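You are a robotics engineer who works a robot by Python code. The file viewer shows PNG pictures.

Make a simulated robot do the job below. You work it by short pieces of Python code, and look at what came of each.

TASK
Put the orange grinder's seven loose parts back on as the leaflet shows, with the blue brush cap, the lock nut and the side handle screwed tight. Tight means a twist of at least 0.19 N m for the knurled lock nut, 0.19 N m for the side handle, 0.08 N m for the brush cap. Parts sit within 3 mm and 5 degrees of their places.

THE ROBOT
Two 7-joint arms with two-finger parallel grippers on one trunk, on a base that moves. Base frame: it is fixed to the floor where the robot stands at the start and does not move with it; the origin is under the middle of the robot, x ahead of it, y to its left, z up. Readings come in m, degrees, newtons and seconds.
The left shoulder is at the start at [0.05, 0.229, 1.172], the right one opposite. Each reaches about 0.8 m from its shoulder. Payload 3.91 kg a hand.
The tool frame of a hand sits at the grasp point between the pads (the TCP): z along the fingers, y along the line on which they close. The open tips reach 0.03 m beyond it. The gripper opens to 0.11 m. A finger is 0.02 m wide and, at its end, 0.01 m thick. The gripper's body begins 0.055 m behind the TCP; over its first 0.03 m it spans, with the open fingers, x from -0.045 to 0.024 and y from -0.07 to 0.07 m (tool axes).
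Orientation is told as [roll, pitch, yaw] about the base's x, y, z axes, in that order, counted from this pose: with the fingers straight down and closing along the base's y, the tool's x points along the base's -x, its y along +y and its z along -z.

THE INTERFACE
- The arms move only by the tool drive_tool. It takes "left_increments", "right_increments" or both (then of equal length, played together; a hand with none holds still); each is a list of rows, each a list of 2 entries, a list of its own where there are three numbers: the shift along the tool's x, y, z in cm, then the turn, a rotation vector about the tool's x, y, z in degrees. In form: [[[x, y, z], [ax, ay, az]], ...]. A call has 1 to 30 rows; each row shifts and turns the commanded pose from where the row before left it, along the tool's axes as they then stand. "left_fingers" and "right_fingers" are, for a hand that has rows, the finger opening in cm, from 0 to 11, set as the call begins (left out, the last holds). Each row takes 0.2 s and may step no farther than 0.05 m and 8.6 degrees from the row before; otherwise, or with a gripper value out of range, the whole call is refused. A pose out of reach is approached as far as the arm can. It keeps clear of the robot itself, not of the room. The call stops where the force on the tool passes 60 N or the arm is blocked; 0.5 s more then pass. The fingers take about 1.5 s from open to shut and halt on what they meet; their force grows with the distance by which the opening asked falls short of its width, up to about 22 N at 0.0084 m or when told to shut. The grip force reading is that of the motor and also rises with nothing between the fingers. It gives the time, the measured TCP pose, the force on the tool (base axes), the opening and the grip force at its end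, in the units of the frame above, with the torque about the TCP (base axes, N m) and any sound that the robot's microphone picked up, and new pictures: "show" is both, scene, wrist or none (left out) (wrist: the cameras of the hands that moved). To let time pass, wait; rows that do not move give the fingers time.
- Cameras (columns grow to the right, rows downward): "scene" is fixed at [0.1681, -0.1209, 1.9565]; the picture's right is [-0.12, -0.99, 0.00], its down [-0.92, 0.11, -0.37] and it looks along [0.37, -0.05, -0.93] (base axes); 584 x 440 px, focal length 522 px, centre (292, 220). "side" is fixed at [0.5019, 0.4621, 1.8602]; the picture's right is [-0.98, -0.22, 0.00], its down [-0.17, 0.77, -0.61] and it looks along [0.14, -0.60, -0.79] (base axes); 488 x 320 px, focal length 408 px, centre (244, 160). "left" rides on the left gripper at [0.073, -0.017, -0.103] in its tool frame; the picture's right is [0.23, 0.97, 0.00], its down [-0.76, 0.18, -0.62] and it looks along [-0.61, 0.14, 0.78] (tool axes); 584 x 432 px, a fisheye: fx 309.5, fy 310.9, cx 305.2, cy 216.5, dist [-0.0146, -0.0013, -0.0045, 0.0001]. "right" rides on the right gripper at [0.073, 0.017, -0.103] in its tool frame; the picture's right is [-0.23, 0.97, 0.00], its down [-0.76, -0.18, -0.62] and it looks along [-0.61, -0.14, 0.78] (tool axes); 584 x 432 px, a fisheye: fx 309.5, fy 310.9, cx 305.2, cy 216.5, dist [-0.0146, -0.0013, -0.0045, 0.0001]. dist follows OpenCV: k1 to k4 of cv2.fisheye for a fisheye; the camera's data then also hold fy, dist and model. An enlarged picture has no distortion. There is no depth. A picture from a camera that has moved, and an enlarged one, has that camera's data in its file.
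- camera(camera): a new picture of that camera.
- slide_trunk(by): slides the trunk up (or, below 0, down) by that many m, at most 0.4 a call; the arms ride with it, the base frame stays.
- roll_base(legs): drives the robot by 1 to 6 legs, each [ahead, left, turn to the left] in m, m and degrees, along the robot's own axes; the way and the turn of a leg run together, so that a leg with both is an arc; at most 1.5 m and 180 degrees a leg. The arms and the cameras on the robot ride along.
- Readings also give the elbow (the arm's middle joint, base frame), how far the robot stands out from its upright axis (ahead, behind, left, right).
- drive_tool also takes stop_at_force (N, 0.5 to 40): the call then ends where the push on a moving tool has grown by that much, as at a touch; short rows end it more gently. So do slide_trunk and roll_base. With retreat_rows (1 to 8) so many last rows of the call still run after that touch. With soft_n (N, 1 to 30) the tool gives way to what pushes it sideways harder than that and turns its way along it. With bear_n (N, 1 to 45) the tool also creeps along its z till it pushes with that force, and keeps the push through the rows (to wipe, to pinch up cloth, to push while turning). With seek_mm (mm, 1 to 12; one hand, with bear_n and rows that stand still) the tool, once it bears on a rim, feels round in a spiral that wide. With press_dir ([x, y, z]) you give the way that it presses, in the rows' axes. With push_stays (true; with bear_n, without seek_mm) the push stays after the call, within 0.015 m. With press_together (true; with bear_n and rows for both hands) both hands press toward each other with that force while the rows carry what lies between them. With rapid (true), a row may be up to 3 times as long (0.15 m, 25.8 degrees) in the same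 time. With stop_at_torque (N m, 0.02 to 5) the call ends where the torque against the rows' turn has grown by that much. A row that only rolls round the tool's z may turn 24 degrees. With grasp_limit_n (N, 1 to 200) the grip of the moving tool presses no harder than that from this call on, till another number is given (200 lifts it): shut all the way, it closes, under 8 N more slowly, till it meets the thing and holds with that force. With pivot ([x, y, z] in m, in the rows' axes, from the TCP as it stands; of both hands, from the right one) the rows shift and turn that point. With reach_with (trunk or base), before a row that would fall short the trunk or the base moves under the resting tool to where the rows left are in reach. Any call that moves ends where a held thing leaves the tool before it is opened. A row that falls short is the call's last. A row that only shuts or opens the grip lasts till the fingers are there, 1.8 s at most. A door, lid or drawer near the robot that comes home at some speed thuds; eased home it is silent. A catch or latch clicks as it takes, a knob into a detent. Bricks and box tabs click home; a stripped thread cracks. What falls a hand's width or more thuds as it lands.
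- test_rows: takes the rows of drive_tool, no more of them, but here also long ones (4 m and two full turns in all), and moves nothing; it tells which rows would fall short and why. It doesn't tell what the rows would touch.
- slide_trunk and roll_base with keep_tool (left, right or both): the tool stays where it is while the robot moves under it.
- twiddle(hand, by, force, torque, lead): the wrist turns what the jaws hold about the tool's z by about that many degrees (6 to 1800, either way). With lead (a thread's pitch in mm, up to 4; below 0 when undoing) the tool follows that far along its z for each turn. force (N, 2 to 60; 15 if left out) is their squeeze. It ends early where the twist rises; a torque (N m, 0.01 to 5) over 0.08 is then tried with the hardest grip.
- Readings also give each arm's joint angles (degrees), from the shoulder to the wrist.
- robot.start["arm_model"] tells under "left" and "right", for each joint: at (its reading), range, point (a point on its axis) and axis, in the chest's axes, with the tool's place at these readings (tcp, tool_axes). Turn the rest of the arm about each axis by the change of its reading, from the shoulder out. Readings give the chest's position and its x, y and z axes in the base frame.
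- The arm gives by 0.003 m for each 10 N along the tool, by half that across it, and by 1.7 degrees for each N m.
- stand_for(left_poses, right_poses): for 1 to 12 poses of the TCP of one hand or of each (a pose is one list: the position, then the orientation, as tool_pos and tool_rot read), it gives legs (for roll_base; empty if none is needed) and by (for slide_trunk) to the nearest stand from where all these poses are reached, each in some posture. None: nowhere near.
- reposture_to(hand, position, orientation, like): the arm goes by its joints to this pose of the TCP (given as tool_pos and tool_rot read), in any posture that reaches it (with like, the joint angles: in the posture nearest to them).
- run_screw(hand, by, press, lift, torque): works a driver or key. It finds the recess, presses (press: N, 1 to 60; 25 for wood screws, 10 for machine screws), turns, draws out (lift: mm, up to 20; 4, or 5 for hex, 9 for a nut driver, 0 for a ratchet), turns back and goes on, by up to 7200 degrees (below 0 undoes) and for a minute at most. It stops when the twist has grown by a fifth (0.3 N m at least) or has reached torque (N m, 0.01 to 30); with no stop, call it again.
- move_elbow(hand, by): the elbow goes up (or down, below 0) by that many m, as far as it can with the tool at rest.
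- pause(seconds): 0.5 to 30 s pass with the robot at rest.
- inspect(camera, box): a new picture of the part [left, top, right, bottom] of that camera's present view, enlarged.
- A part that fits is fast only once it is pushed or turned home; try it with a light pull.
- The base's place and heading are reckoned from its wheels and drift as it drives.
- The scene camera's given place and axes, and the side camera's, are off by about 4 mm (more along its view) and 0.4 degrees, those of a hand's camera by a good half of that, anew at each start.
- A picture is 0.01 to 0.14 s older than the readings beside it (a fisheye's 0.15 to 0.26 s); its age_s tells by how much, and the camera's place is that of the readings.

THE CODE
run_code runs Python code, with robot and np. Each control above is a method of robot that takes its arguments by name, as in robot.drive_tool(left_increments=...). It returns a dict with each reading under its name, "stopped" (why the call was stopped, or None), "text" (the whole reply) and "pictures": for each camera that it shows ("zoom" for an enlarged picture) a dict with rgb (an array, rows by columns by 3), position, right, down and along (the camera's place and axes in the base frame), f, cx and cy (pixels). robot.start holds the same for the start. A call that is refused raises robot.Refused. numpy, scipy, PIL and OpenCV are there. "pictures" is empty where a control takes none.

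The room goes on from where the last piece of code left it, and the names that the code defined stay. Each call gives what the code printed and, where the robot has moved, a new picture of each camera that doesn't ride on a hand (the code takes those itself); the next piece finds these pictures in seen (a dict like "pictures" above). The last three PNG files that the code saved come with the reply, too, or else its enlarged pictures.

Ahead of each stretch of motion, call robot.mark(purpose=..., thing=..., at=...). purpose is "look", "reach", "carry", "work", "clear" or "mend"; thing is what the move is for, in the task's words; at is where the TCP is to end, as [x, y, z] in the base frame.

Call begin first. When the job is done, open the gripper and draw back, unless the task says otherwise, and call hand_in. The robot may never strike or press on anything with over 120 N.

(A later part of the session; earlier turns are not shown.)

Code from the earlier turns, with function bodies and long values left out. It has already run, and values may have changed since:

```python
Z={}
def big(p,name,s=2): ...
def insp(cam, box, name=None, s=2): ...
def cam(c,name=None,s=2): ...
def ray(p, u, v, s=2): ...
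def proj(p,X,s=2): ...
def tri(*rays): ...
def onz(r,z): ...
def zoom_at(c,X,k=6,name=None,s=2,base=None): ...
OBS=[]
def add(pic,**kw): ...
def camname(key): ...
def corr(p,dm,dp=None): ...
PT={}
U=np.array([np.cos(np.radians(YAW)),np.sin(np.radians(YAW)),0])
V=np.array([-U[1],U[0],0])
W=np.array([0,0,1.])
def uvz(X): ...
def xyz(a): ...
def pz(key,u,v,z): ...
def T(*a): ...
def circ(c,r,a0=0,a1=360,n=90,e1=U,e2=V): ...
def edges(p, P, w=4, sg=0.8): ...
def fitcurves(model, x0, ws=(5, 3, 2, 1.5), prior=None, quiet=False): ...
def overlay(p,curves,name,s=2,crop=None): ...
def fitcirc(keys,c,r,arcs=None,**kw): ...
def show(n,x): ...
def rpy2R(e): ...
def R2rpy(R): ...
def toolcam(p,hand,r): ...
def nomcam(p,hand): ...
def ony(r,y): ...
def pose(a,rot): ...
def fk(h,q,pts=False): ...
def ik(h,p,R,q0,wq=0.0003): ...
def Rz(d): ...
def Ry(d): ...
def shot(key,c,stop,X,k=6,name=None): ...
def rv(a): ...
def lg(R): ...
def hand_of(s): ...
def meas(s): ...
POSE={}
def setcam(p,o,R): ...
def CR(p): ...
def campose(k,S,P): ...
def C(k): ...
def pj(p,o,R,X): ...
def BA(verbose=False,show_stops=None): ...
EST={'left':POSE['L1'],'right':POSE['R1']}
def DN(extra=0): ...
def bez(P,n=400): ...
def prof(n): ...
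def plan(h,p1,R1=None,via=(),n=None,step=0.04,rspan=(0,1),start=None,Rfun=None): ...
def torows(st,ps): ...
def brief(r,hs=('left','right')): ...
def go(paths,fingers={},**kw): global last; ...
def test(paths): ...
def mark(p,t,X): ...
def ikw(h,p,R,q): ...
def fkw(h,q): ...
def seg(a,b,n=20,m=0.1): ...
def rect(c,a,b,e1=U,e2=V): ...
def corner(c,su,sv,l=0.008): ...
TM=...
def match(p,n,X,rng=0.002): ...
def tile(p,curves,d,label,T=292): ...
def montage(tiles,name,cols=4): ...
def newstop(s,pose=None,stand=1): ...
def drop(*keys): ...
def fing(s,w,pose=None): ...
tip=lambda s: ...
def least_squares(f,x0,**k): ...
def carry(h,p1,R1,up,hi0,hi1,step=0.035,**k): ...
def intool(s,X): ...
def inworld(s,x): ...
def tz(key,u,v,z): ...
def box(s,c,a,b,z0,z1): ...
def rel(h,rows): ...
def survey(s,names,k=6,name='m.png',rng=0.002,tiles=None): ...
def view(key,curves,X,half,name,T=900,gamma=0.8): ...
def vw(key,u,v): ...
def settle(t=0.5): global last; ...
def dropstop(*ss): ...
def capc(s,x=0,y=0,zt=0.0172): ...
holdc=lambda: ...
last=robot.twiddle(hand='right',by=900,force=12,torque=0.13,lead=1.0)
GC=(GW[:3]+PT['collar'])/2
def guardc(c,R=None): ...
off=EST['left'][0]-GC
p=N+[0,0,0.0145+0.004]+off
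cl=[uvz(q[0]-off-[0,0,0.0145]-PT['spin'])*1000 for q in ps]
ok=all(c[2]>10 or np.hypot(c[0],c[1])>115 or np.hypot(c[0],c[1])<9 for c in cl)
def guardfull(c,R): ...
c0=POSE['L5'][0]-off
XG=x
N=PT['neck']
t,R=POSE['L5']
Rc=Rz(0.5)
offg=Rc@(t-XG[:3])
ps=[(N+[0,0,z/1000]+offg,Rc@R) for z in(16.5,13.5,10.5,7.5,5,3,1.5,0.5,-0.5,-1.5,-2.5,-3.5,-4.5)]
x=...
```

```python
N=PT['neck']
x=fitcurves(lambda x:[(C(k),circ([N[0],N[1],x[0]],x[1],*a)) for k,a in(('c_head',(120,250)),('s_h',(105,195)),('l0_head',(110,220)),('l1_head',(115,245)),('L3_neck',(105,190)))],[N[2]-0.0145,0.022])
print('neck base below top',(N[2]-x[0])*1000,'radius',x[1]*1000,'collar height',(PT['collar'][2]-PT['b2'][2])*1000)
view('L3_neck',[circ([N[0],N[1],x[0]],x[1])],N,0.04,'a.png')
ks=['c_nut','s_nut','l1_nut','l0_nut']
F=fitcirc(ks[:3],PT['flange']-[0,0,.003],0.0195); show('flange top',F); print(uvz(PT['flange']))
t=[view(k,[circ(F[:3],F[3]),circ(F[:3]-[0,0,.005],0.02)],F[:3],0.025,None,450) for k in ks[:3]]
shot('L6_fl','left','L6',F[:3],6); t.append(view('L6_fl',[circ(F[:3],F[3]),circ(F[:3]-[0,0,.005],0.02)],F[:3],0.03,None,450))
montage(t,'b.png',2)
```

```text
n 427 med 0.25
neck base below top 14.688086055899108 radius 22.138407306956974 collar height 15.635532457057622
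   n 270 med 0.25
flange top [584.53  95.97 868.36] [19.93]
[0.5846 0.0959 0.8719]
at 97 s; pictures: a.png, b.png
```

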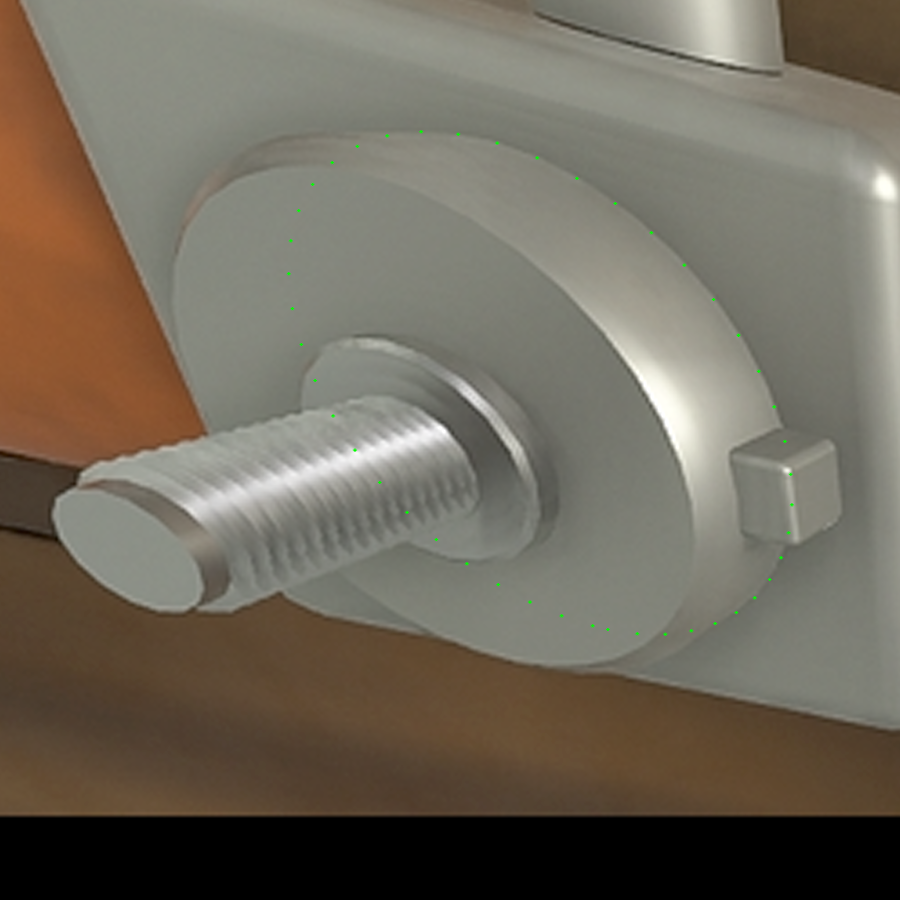

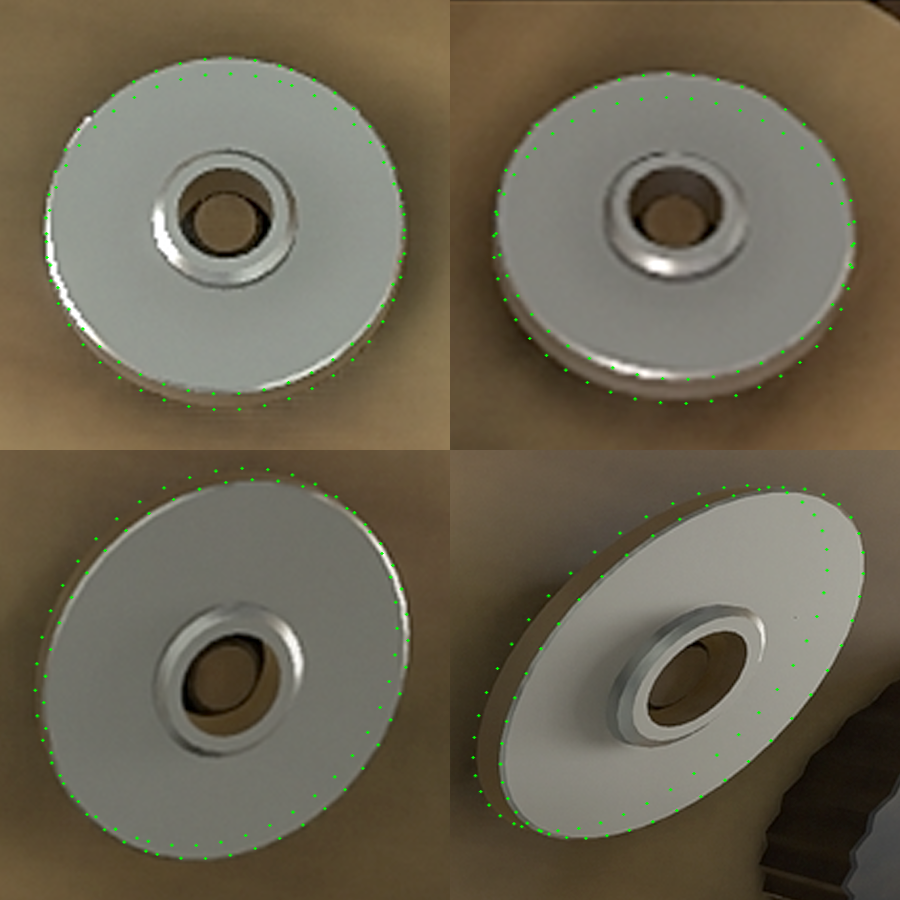

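```python
def leave(h,p1,R1,up,hi0,hi1,wait=1,**k):
    return [EST[h]]*wait+carry(h,p1,R1,up,hi0,hi1,**k)
EST['left']=POSE['L6']
pf=np.r_[PT['flange'][:2],0.8927]
mark('clear','guard',EST['left'][0]+[0,0,0.03])
ps=leave('left',pf+[0,0,0.016],DN(35),0.022,0.08,0.13,rspan=(0.1,0.9))
print([(uvz(q[0])*1000).round(0).tolist() for q in ps])
mark('reach','inner flange',pf)
go({'left':ps},{'left':5.0}); settle()
newstop('L7'); big(Z['L7'],'a.png'); survey('L7',['flange','nut','handle','screw1','boss'],name='c.png'); BA()
print('flange in tool',intool('L7',PT['flange'])*1000)
shot('c_L7','scene',None,N+[0,0,0.01]); shot('s_L7','side',None,N+[0,0,0.01])
x=fitcurves(lambda x:[(p,P) for p in (C('s_L7'),C('c_L7')) for P in guardfull(x[:3],rv(x[3:]*20))],[*PT['neck'],0,0,0],ws=(5,3,2,1.5))
print('guard',uvz(x[:3]-PT['neck'])*1000,np.degrees(uvz(x[3:]*20)))
montage([view(k,guardfull(PT['neck'],np.eye(3)),PT['neck'],0.07,None,600) for k in('c_L7','s_L7')],'b.png',2)
```

```text
[[679.0, -82.0, 975.0], [679.0, -82.0, 977.0], [679.0, -82.0, 985.0], [679.0, -82.0, 997.0], [679.0, -81.0, 1003.0], [678.0, -79.0, 1021.0], [668.0, -59.0, 1038.0], [652.0, -30.0, 1042.0], [637.0, -1.0, 1037.0], [622.0, 27.0, 1027.0], [608.0, 52.0, 1011.0], [596.0, 75.0, 990.0], [588.0, 90.0, 961.0], [585.0, 95.0, 933.0], [585.0, 96.0, 915.0], [585.0, 96.0, 909.0]]
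t 101.0 stopped: None
left uvz [587.4  96.8 908.5] rot [-0.1, 0.3, 10.2] F [ 0.5 -0.2  0.3] M [ 0.01  0.   -0.01] w 0.0503 gf 0.0 q [88.6, 31.5, -101.8, 104.2, 86.0, -78.0, 108.4] el [0.48 0.37 1.16]
  | left joints allow a turn about the tool's z of: [280.0, -60.0]
  | chest position: [0.1429, -0.0655, 1.1712]
nfev 10 2
scene [-0.83  3.98 -0.89] [-0.07 -0.09  0.05] sd [1.36 1.42 1.12]
side [1.9  2.14 2.25] [-0.09  0.02  0.11] sd [1.67 1.62 1.52]
left [-0.33  0.12  0.53] [ 0.31 -0.11  0.11] sd [0.21 0.22 0.37]
right [-1.66 -0.68  0.96] [0.38 0.21 0.24] sd [0.22 0.23 0.33]
fing [-0.2425 -0.0593] drift [array([ 0.5059, -1.0234,  1.2509])]
L3 [711.38  72.52 943.85] [  0.11  -0.17 -24.53] vs reading [-0.4 -0.4  0.1]
L5 [679.63 -80.93 993.67] [  0.07  -0.15 -24.52] vs reading [-0.2  0.  -0.1]
L6 [679.39 -81.55 974.75] [  0.05  -0.23 -24.03] vs reading [-0.1 -0.4  0. ]
L7 [585.32  97.34 908.74] [-0.06  0.31 10.22] vs reading [-1.8  0.4  0. ]
res r1_brush cap [2.5 1.3]
cost 94.2 yaw -24.672138906040644 t 3.0
flange in tool [ 1.2388 -0.6988 36.7011]
   n 588 med 0.3
guard [-0.617  -0.2025 -0.0749] [ 0.2404 -0.0853 -0.8627]
at 102 s; pictures: scene, side, a.png, c.png, b.png
```

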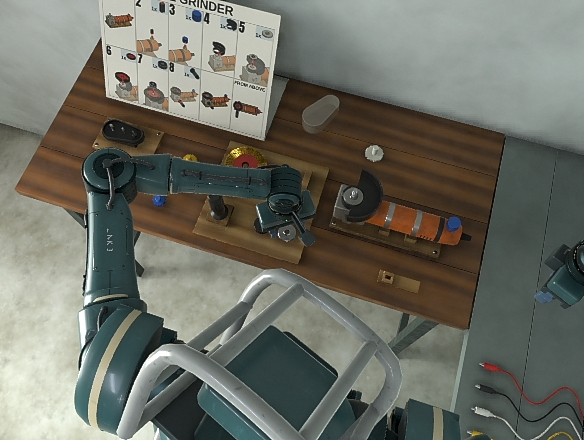

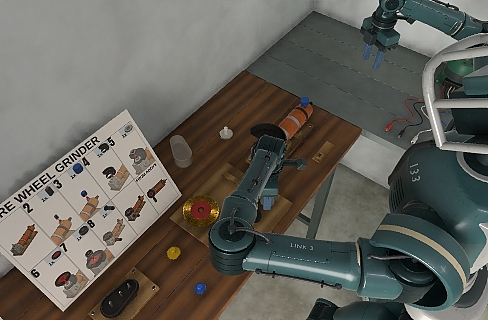

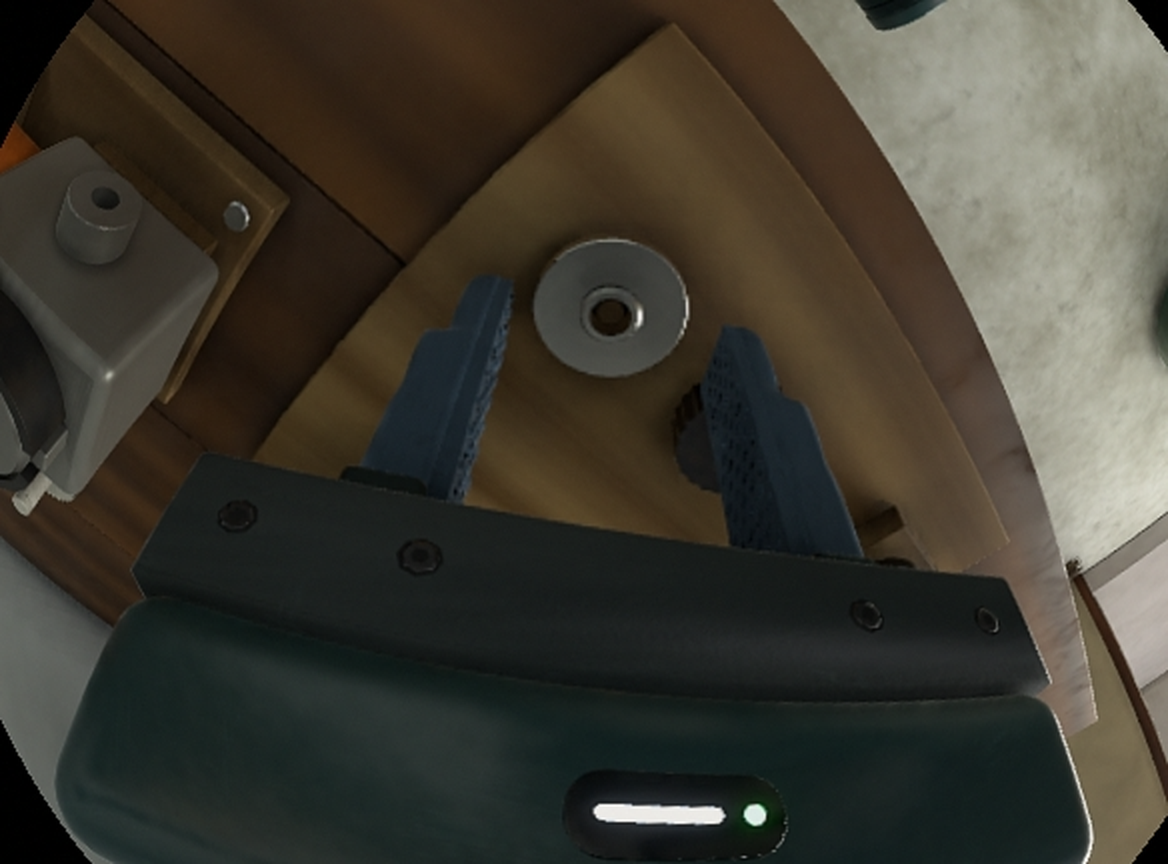

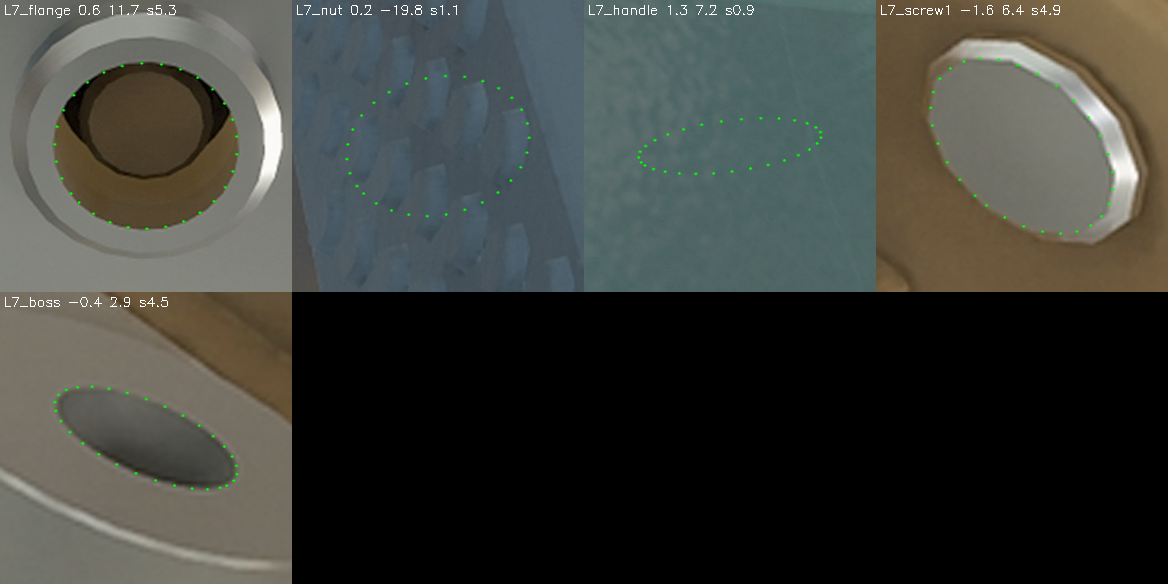

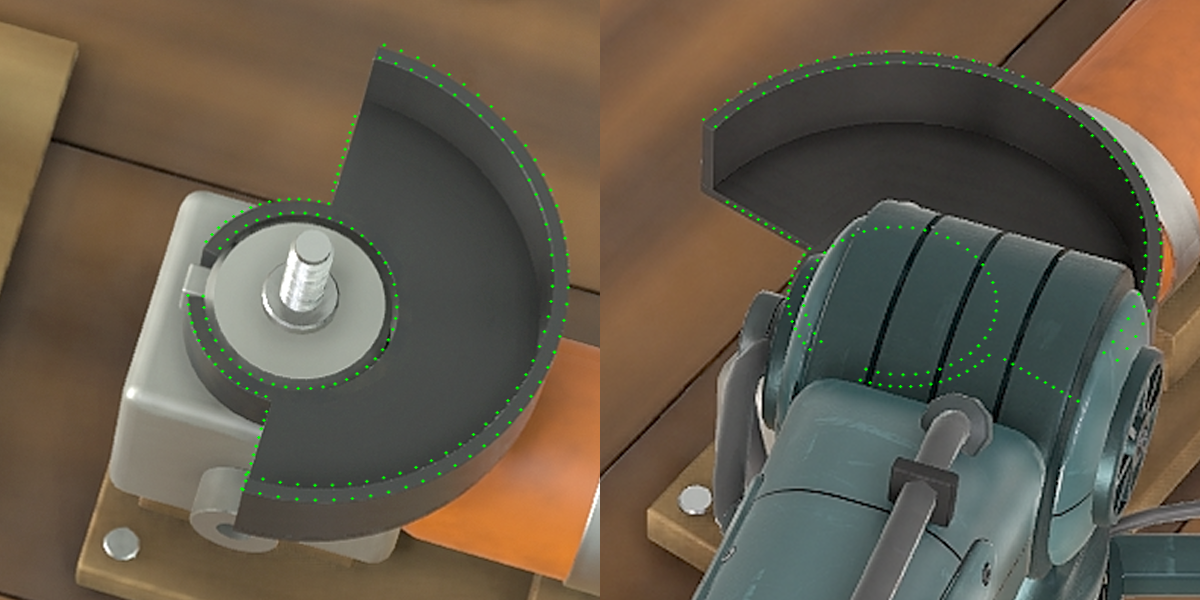

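```python
def half(Ra,Rb,f=0.5): return Ra@rv(lg(Ra.T@Rb)*f)
EST['left']=(POSE['L7'][0],half(POSE['L7'][1],DN(35)))
pf=np.r_[PT['flange'][:2],0.8925]
go({'left':plan('left',pf,DN(35),n=4)})
go({'left':rel('left',[(0,0,0)])},{'left':0}); settle()
newstop('L8',EST['left']); survey('L8',['screw1','boss'],name='c.png'); BA()
shot('L8_f','left','L8',PT['flange'],3.5)
def flangec(c,R=np.eye(3)):
    e1,e2,e3=R@U,R@V,R@W
    return [circ(c,.00536,e1=e1,e2=e2),circ(c,.0070,e1=e1,e2=e2),circ(c-e3*0.003,.0194,e1=e1,e2=e2)]
x=fitcurves(lambda x:[(C('L8_f'),P) for P in flangec(x)],PT['flange'],ws=(8,5,3,2)); print(uvz(x-PT['flange'])*1000,intool('L8',x)*1000)
overlay(C('L8_f'),flangec(x),'a.png')
```

```text
t 102.6 stopped: None
left uvz [584.6  94.6 893. ] rot [-0.1, 0.3, 10.2] F [ 0.3 -0.2 -0.4] M [-0.02  0.01 -0.02] w 0.0503 gf 0.1 q [86.9, 30.8, -102.5, 103.5, 84.2, -76.7, 108.8] el [0.49 0.37 1.15]
  | left joints allow a turn about the tool's z of: [280.0, -60.0]
  | chest position: [0.1429, -0.0656, 1.1711]
t 103.9 stopped: None
left uvz [584.5  95.1 893.1] rot [0.0, 0.1, 10.2] F [-0.1 -0.9 -0.2] M [ 0.01 -0.02 -0.02] w 0.0388 gf 21.7 q [86.9, 30.7, -102.6, 103.5, 84.2, -77.0, 108.9] el [0.49 0.37 1.15]
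  | left joints allow a turn about the tool's z of: [280.0, -60.0]
  | chest position: [0.1429, -0.0655, 1.1711]
nfev 9 4
scene [-0.75  3.88 -0.86] [-0.07 -0.1   0.05] sd [1.36 1.41 1.07]
side [1.88 2.12 2.29] [-0.09  0.02  0.1 ] sd [1.67 1.62 1.48]
left [-0.35  0.15  0.55] [ 0.33 -0.1   0.1 ] sd [0.21 0.22 0.36]
right [-1.67 -0.67  0.97] [0.38 0.21 0.24] sd [0.22 0.23 0.32]
fing [-0.2438 -0.0634] drift [array([ 0.4866, -1.0511,  1.2562])]
L5 [679.61 -80.91 993.66] [  0.07  -0.15 -24.52] vs reading [-0.2  0.  -0.1]
L6 [679.36 -81.53 974.74] [  0.05  -0.23 -24.03] vs reading [-0.1 -0.3  0. ]
L7 [585.26  97.36 908.76] [-0.06  0.3  10.21] vs reading [-1.9  0.4  0.1]
L8 [583.73  95.42 893.21] [ 0.05  0.19 10.18] vs reading [-0.7  0.3  0.1]
res r1_brush cap [2.5 1.3]
cost 95.8 yaw -24.670787012904313 t 3.1
   n 262 med 0.22
[-0.5525 -0.5154  1.3591] [-0.2532 -0.1544 19.789 ]
at 104 s; pictures: scene, side, c.png, a.png
```

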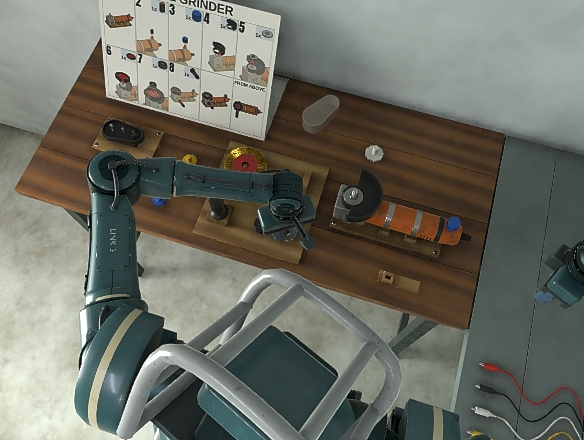

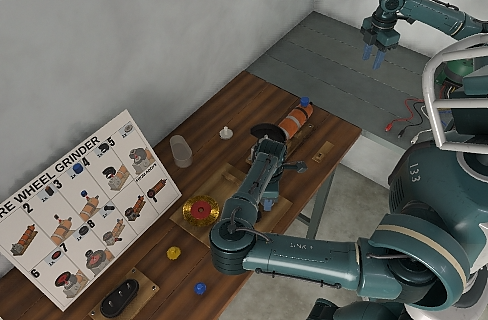

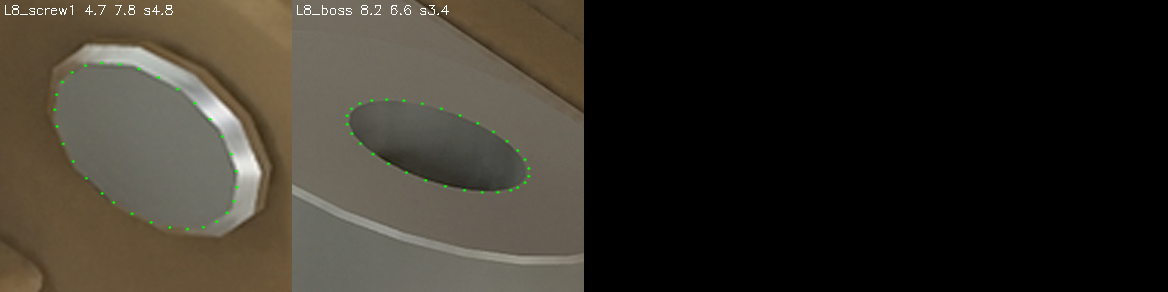

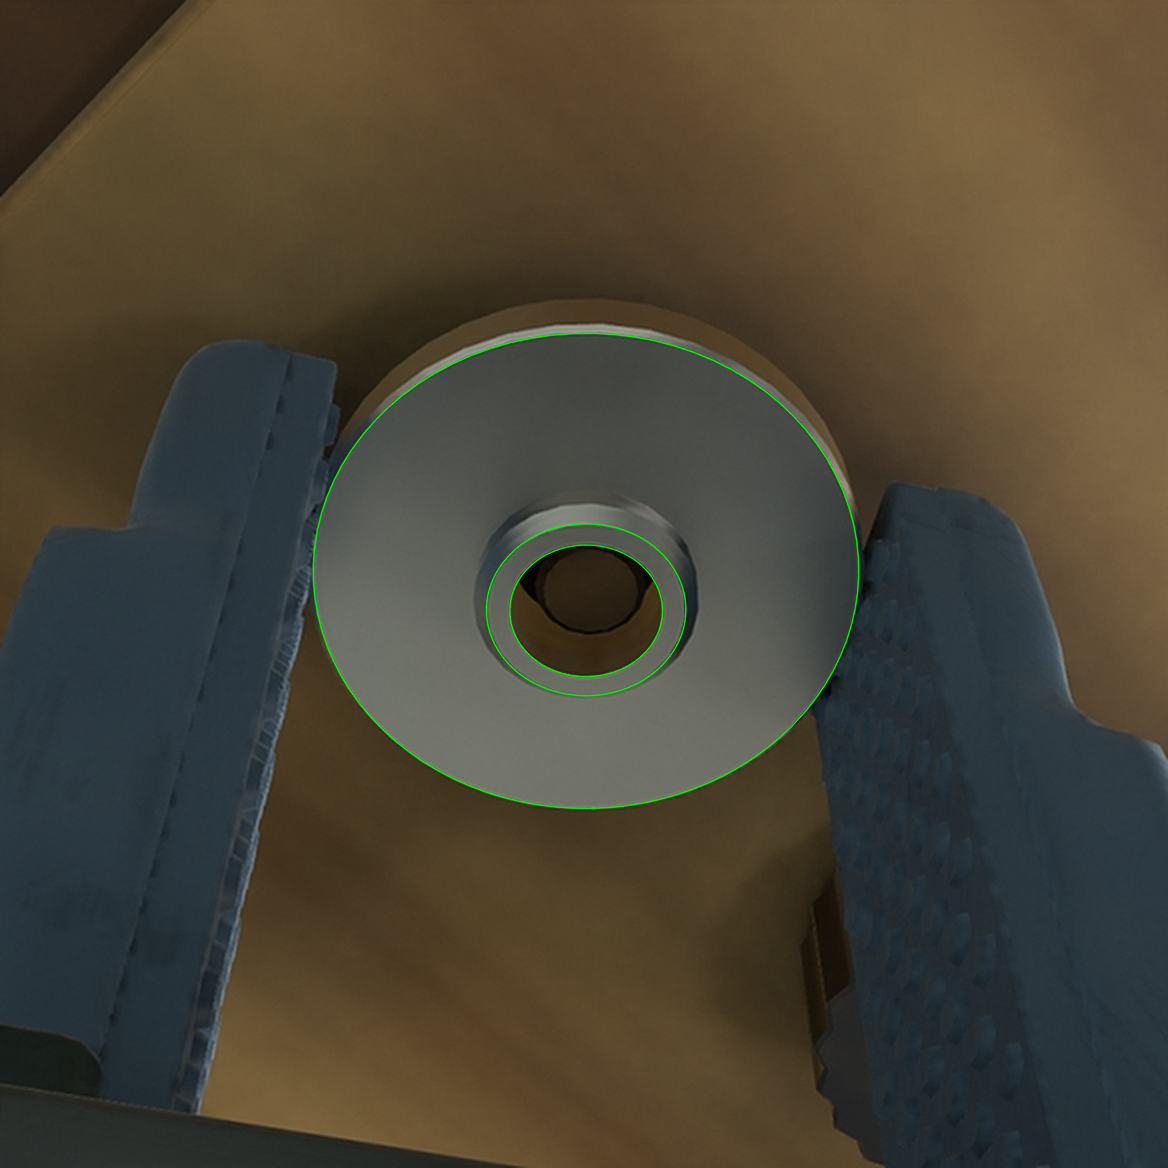

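```python
def flangec(c,R=np.eye(3)):
    e1,e2,e3=R@U,R@V,R@W
    return [circ(c,.00536,e1=e1,e2=e2),circ(c,.00705,e1=e1,e2=e2),circ(c-e3*0.003,.0196,e1=e1,e2=e2)]
x=fitcurves(lambda x:[(C('L8_f'),P) for P in flangec(x)],PT['flange'],ws=(8,5,3,2)); ft=intool('L8',x); print(uvz(x-PT['flange'])*1000,ft*1000)
EST['left']=((POSE['L8'][0]+EST['left'][0])/2,DN(35))
p=PT['spin']+[0,0,0.008+0.004]-DN(35)@ft
ps=carry('left',p,DN(35),0.014,0.16,0.06,step=0.03)
cl=[uvz(q[0]-[0,0,0.03]-PT['spin'])*1000 for q in ps]; print([c.round(0).tolist() for c in cl])
mark('carry','inner flange',p-[0,0,0.030])
go({'left':ps}); settle()
newstop('L9'); big(Z['L9'],'b.png'); survey('L9',['nut','wheel','handle','screw1','screw2'],name='c.png'); BA()
shot('L9_f','left','L9',PT['spin']+[0,0,0.005],3.5); shot('c_L9','scene',None,PT['spin'])
overlay(C('L9_f'),flangec(inworld('L9',ft))+TM['spin'](PT['spin'])+TM['neck'](PT['neck']),'a.png')
```

```text
n 261 med 0.28
[-0.0557  0.0395  0.1366] [-0.9822  0.0159 21.0093]
[[-95.0, 120.0, -108.0], [-95.0, 120.0, -104.0], [-95.0, 120.0, -96.0], [-95.0, 120.0, -90.0], [-95.0, 120.0, -74.0], [-94.0, 118.0, -49.0], [-90.0, 113.0, -20.0], [-81.0, 101.0, 5.0], [-68.0, 84.0, 25.0], [-51.0, 64.0, 38.0], [-33.0, 41.0, 43.0], [-15.0, 18.0, 39.0], [-3.0, 2.0, 24.0], [-1.0, -1.0, 9.0], [-1.0, -1.0, 3.0]]
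t 107.8 stopped: None
left uvz [ 680.2  -26.1 1004.9] rot [0.1, 0.1, 10.2] F [-0.2  0.4 -0.9] M [ 0.    0.   -0.01] w 0.0388 gf 21.8 q [95.2, 3.7, -94.4, 65.3, 96.6, -88.6, 96.5] el [0.52 0.23 1.2 ]
  | left joints allow a turn about the tool's z of: [260.0, -70.0]
  | chest position: [0.1455, -0.0664, 1.1748]
nfev 10 2
scene [-0.7   3.85 -0.89] [-0.07 -0.1   0.05] sd [1.35 1.4  1.07]
side [1.58 2.31 2.14] [-0.08  0.04  0.1 ] sd [1.61 1.6  1.47]
left [-0.36  0.15  0.54] [ 0.32 -0.1   0.1 ] sd [0.2  0.21 0.36]
right [-1.68 -0.68  0.96] [0.38 0.22 0.24] sd [0.22 0.23 0.32]
fing [-0.2435 -0.0602] drift [array([ 0.5627, -0.9796,  1.1102])]
L6 [679.4  -81.56 974.66] [  0.04  -0.23 -24.04] vs reading [-0.1 -0.4 -0. ]
L7 [585.26  97.33 908.7 ] [-0.06  0.3  10.22] vs reading [-1.9  0.4  0. ]
L8 [583.7   95.4  893.17] [ 0.05  0.2  10.19] vs reading [-0.8  0.3  0.1]
L9 [ 678.15  -26.14 1005.5 ] [ 0.12  0.21 10.25] vs reading [-2.1 -0.1  0.4]
res r1_brush cap [2.5 1.3]
res s_p b1 [ 0.5 -2.5]
cost 100.1 yaw -24.668559841763624 t 3.7
at 108 s; pictures: scene, side, b.png, c.png, a.png
```

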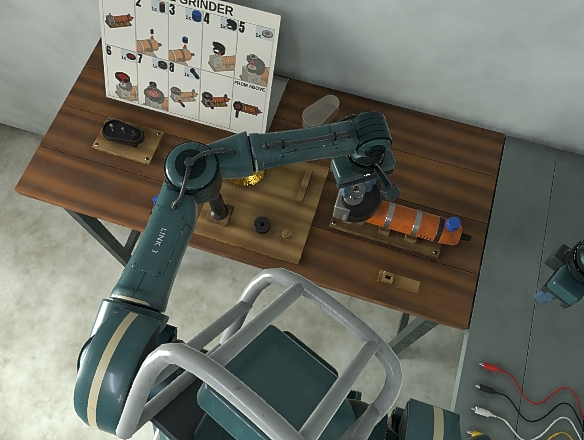

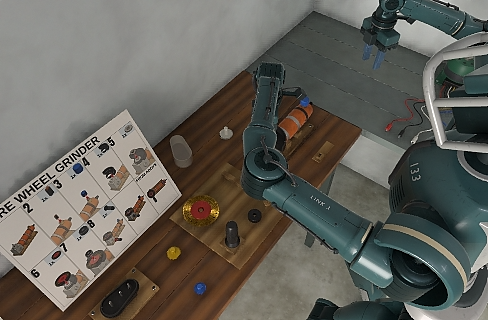

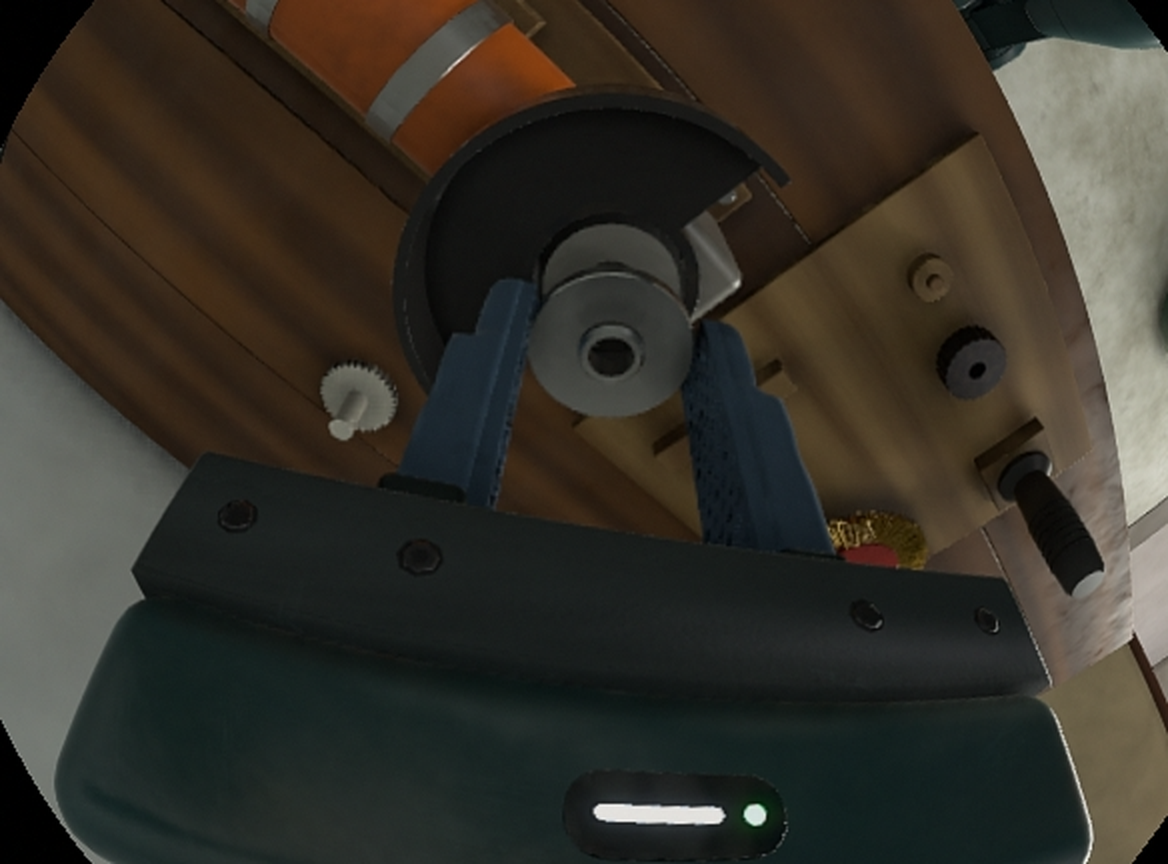

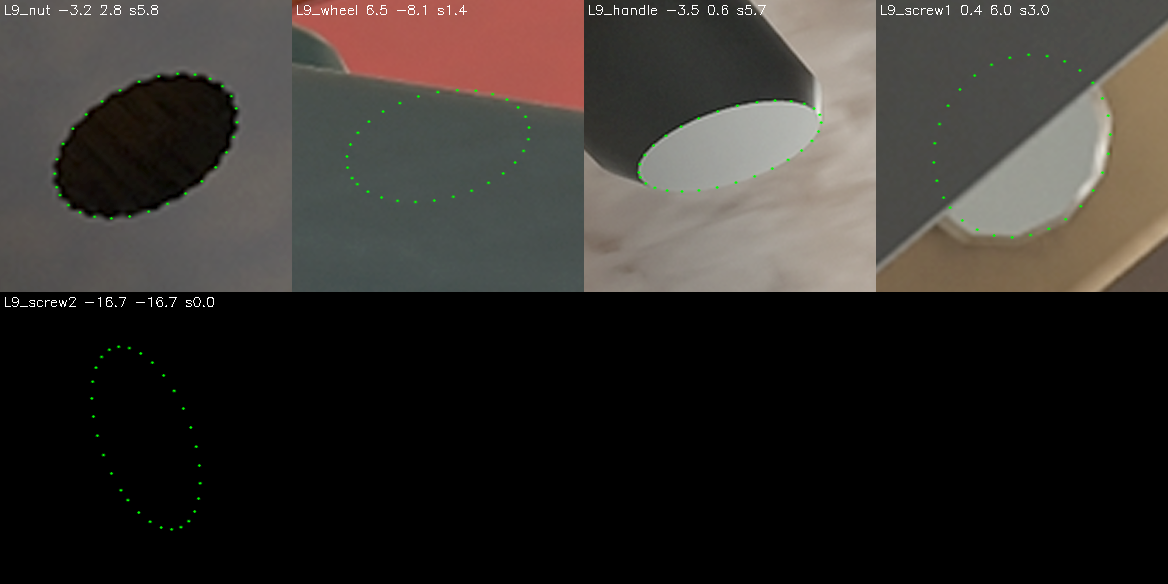

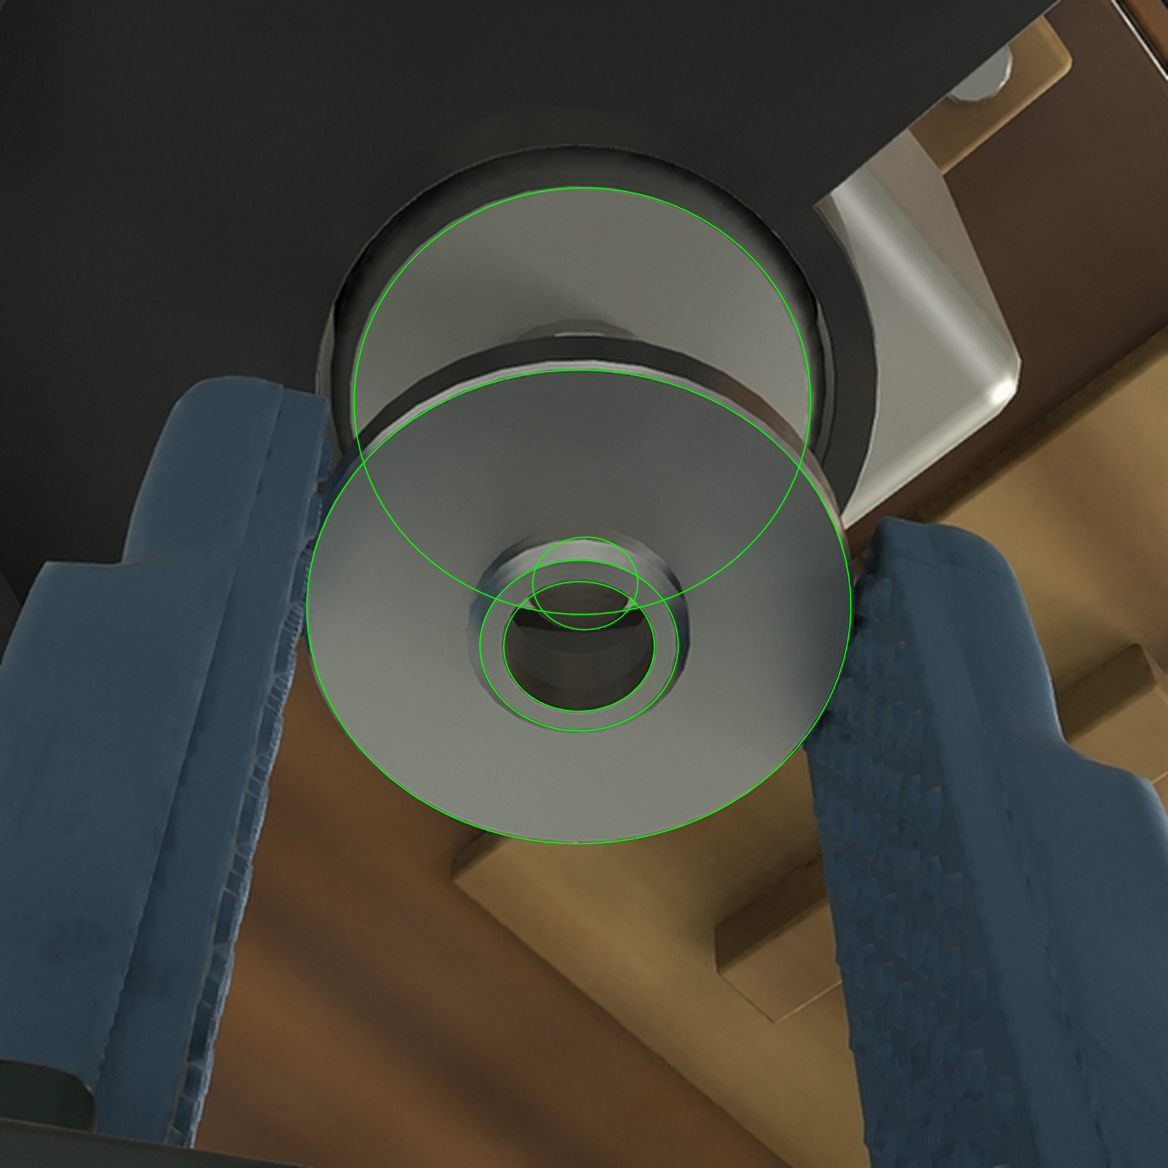

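```python
def obs_part(key,n,curves,rng=0.001):
    old=TM.get(n); TM[n]=lambda c:curves; p=C(key); d,sc=match(p,n,PT[n],rng)
    if old: TM[n]=old
    OBS[:]=[o for o in OBS if o[:2]!=(n,key)]; OBS.append((n,key,*((proj(p,PT[n],1)[0]+d)*2))); print(key,n,d,sc)
drop('L9_screw1'); obs_part('L9_f','neck',[circ(PT['neck'],.02,135,320)]); dropstop('R4','L8'); BA()
fc=inworld('L9',ft); print('hand cam',uvz(fc-PT['spin'])*1000)
x=fitcurves(lambda x:[(C('c_L9'),circ([x[0],x[1],fc[2]-0.003],0.0196,150,270)),(C('c_L9'),circ([x[0],x[1],fc[2]],0.00536))],fc[:2],ws=(4,3,2)); print('scene',uvz(np.r_[x,fc[2]]-PT['spin'])*1000)
view('c_L9',flangec(fc)+TM['neck'](PT['neck']),PT['spin'],0.04,'a.png');
```

```text
L9_f neck [-1.7931 -0.6431] 4.902858051872697
nfev 7 4
scene [-0.58  4.   -0.94] [-0.07 -0.11  0.06] sd [1.36 1.41 1.12]
side [1.62 2.16 2.16] [-0.09  0.03  0.11] sd [1.61 1.61 1.52]
left [-0.38  0.14  0.56] [ 0.32 -0.09  0.1 ] sd [0.21 0.22 0.37]
right [-1.62 -0.68  0.99] [0.38 0.19 0.25] sd [0.23 0.23 0.33]
fing [-0.244 -0.066] drift [array([ 0.5831, -1.0801,  1.3701])]
L5 [679.63 -80.98 993.6 ] [  0.07  -0.15 -24.54] vs reading [-0.2 -0.  -0.2]
L6 [679.39 -81.6  974.67] [  0.05  -0.23 -24.04] vs reading [-0.1 -0.4 -0. ]
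L7 [585.3   97.34 908.7 ] [-0.06  0.31 10.21] vs reading [-1.9  0.4 -0. ]
L9 [ 678.02  -25.88 1005.38] [ 0.1   0.23 10.22] vs reading [-2.2  0.2  0.3]
cost 95.4 yaw -24.67942391572373 t 2.8
hand cam [-0.7409 -1.1618 11.6386]
   n 180 med 0.74
scene [-1.0391 -1.0447 11.6386]
at 108 s; pictures: a.png
```

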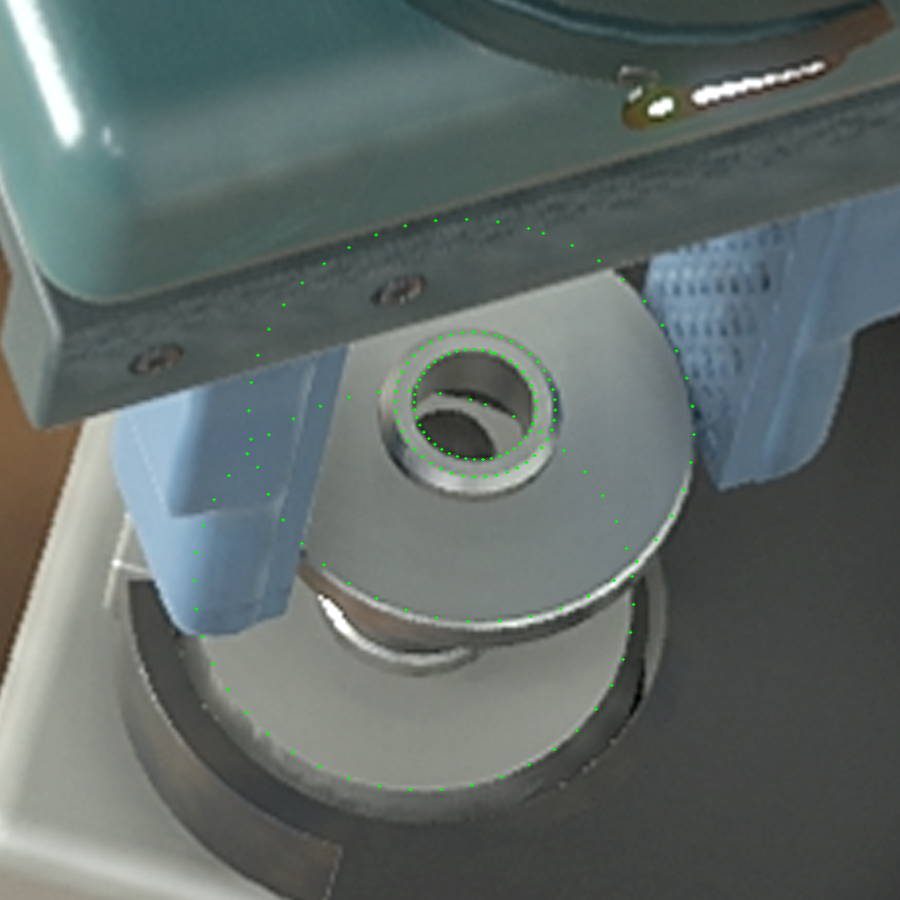

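```python
t,R=EST['left']=POSE['L9']; t1=t+xyz([0.0008,0.0011,0])
ps=[(t1-[0,0,z/1000],R) for z in(1,2.5,4,5.5,8,12,16,20,24,27,29,30,31,32,33,34)]
go({'left':ps},stop_at_force=4); settle(); brief(last,('left',))
newstop('L10'); survey('L10',['spin','nut','handle'],name='c.png'); BA()
shot('L10_f','left','L10',PT['neck']+[0,0,0.01],3.5); shot('c_L10','scene',None,PT['spin'])
x=fitcurves(lambda x:[(C('L10_f'),P) for P in flangec(x)],inworld('L10',ft),ws=(8,5,3,2)); print(uvz(x-PT['neck'])*1000,intool('L10',x)*1000)
overlay(C('L10_f'),flangec(x),'a.png')
view('c_L10',flangec(x),PT['neck'],0.04,'b.png');
```

```text
t 111.8 stopped: stopped in row 15 (left hand): the force on the tool changed by as much as was asked; the commanded pose now lies on the row's line, as far along as the tool got
left uvz [680.  -23.5 976.3] rot [0.1, 0.1, 10.2] F [0.1 0.3 0.2] M [ 0.02 -0.04  0.  ] w 0.0388 gf 22.1 q [92.2, 3.7, -95.4, 65.0, 94.4, -86.3, 96.2] el [0.52 0.23 1.18]
  | left joints allow a turn about the tool's z of: [260.0, -70.0]
  | chest position: [0.1454, -0.0664, 1.1747]
  | stopped in row 15 (left hand): the force on the tool changed by as much as was asked; the commanded pose now lies on the row's line, as far along as the tool got
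t 112.4 stopped: None
left uvz [680.  -23.5 976.3] rot [0.0, 0.1, 10.2] F [-0.2 -0.3 -0.1] M [ 0.01  0.06 -0.03] w 0.0388 gf 22.0 q [92.2, 3.7, -95.4, 65.0, 94.4, -86.3, 96.2] el [0.52 0.23 1.18]
  | chest position: [0.1455, -0.0664, 1.1748]
nfev 10 4
scene [-0.61  4.02 -1.06] [-0.06 -0.11  0.05] sd [1.35 1.39 1.11]
side [1.79 2.08 2.07] [-0.09  0.03  0.11] sd [1.6  1.6  1.51]
left [-0.39  0.13  0.5 ] [ 0.32 -0.09  0.1 ] sd [0.21 0.21 0.36]
right [-1.63 -0.68  0.94] [0.38 0.2  0.25] sd [0.23 0.23 0.33]
fing [-0.2407 -0.0477] drift [array([ 0.5994, -0.9983,  1.3206])]
L6 [679.4  -81.53 974.72] [  0.05  -0.24 -24.05] vs reading [-0.1 -0.3  0. ]
L7 [585.3   97.39 908.72] [-0.06  0.31 10.21] vs reading [-1.9  0.5  0. ]
L9 [ 678.03  -25.84 1005.42] [ 0.11  0.22 10.22] vs reading [-2.2  0.2  0.3]
L10 [679.51 -24.54 975.95] [ 0.08  0.15 10.19] vs reading [-0.5 -1.  -0.3]
cost 97.9 yaw -24.669543612069702 t 3.4
   n 214 med 0.28
[ 0.7186  0.1194 12.0252] [-1.0024 -0.031  21.0547]
at 112 s; pictures: scene, side, c.png, a.png, b.png
```

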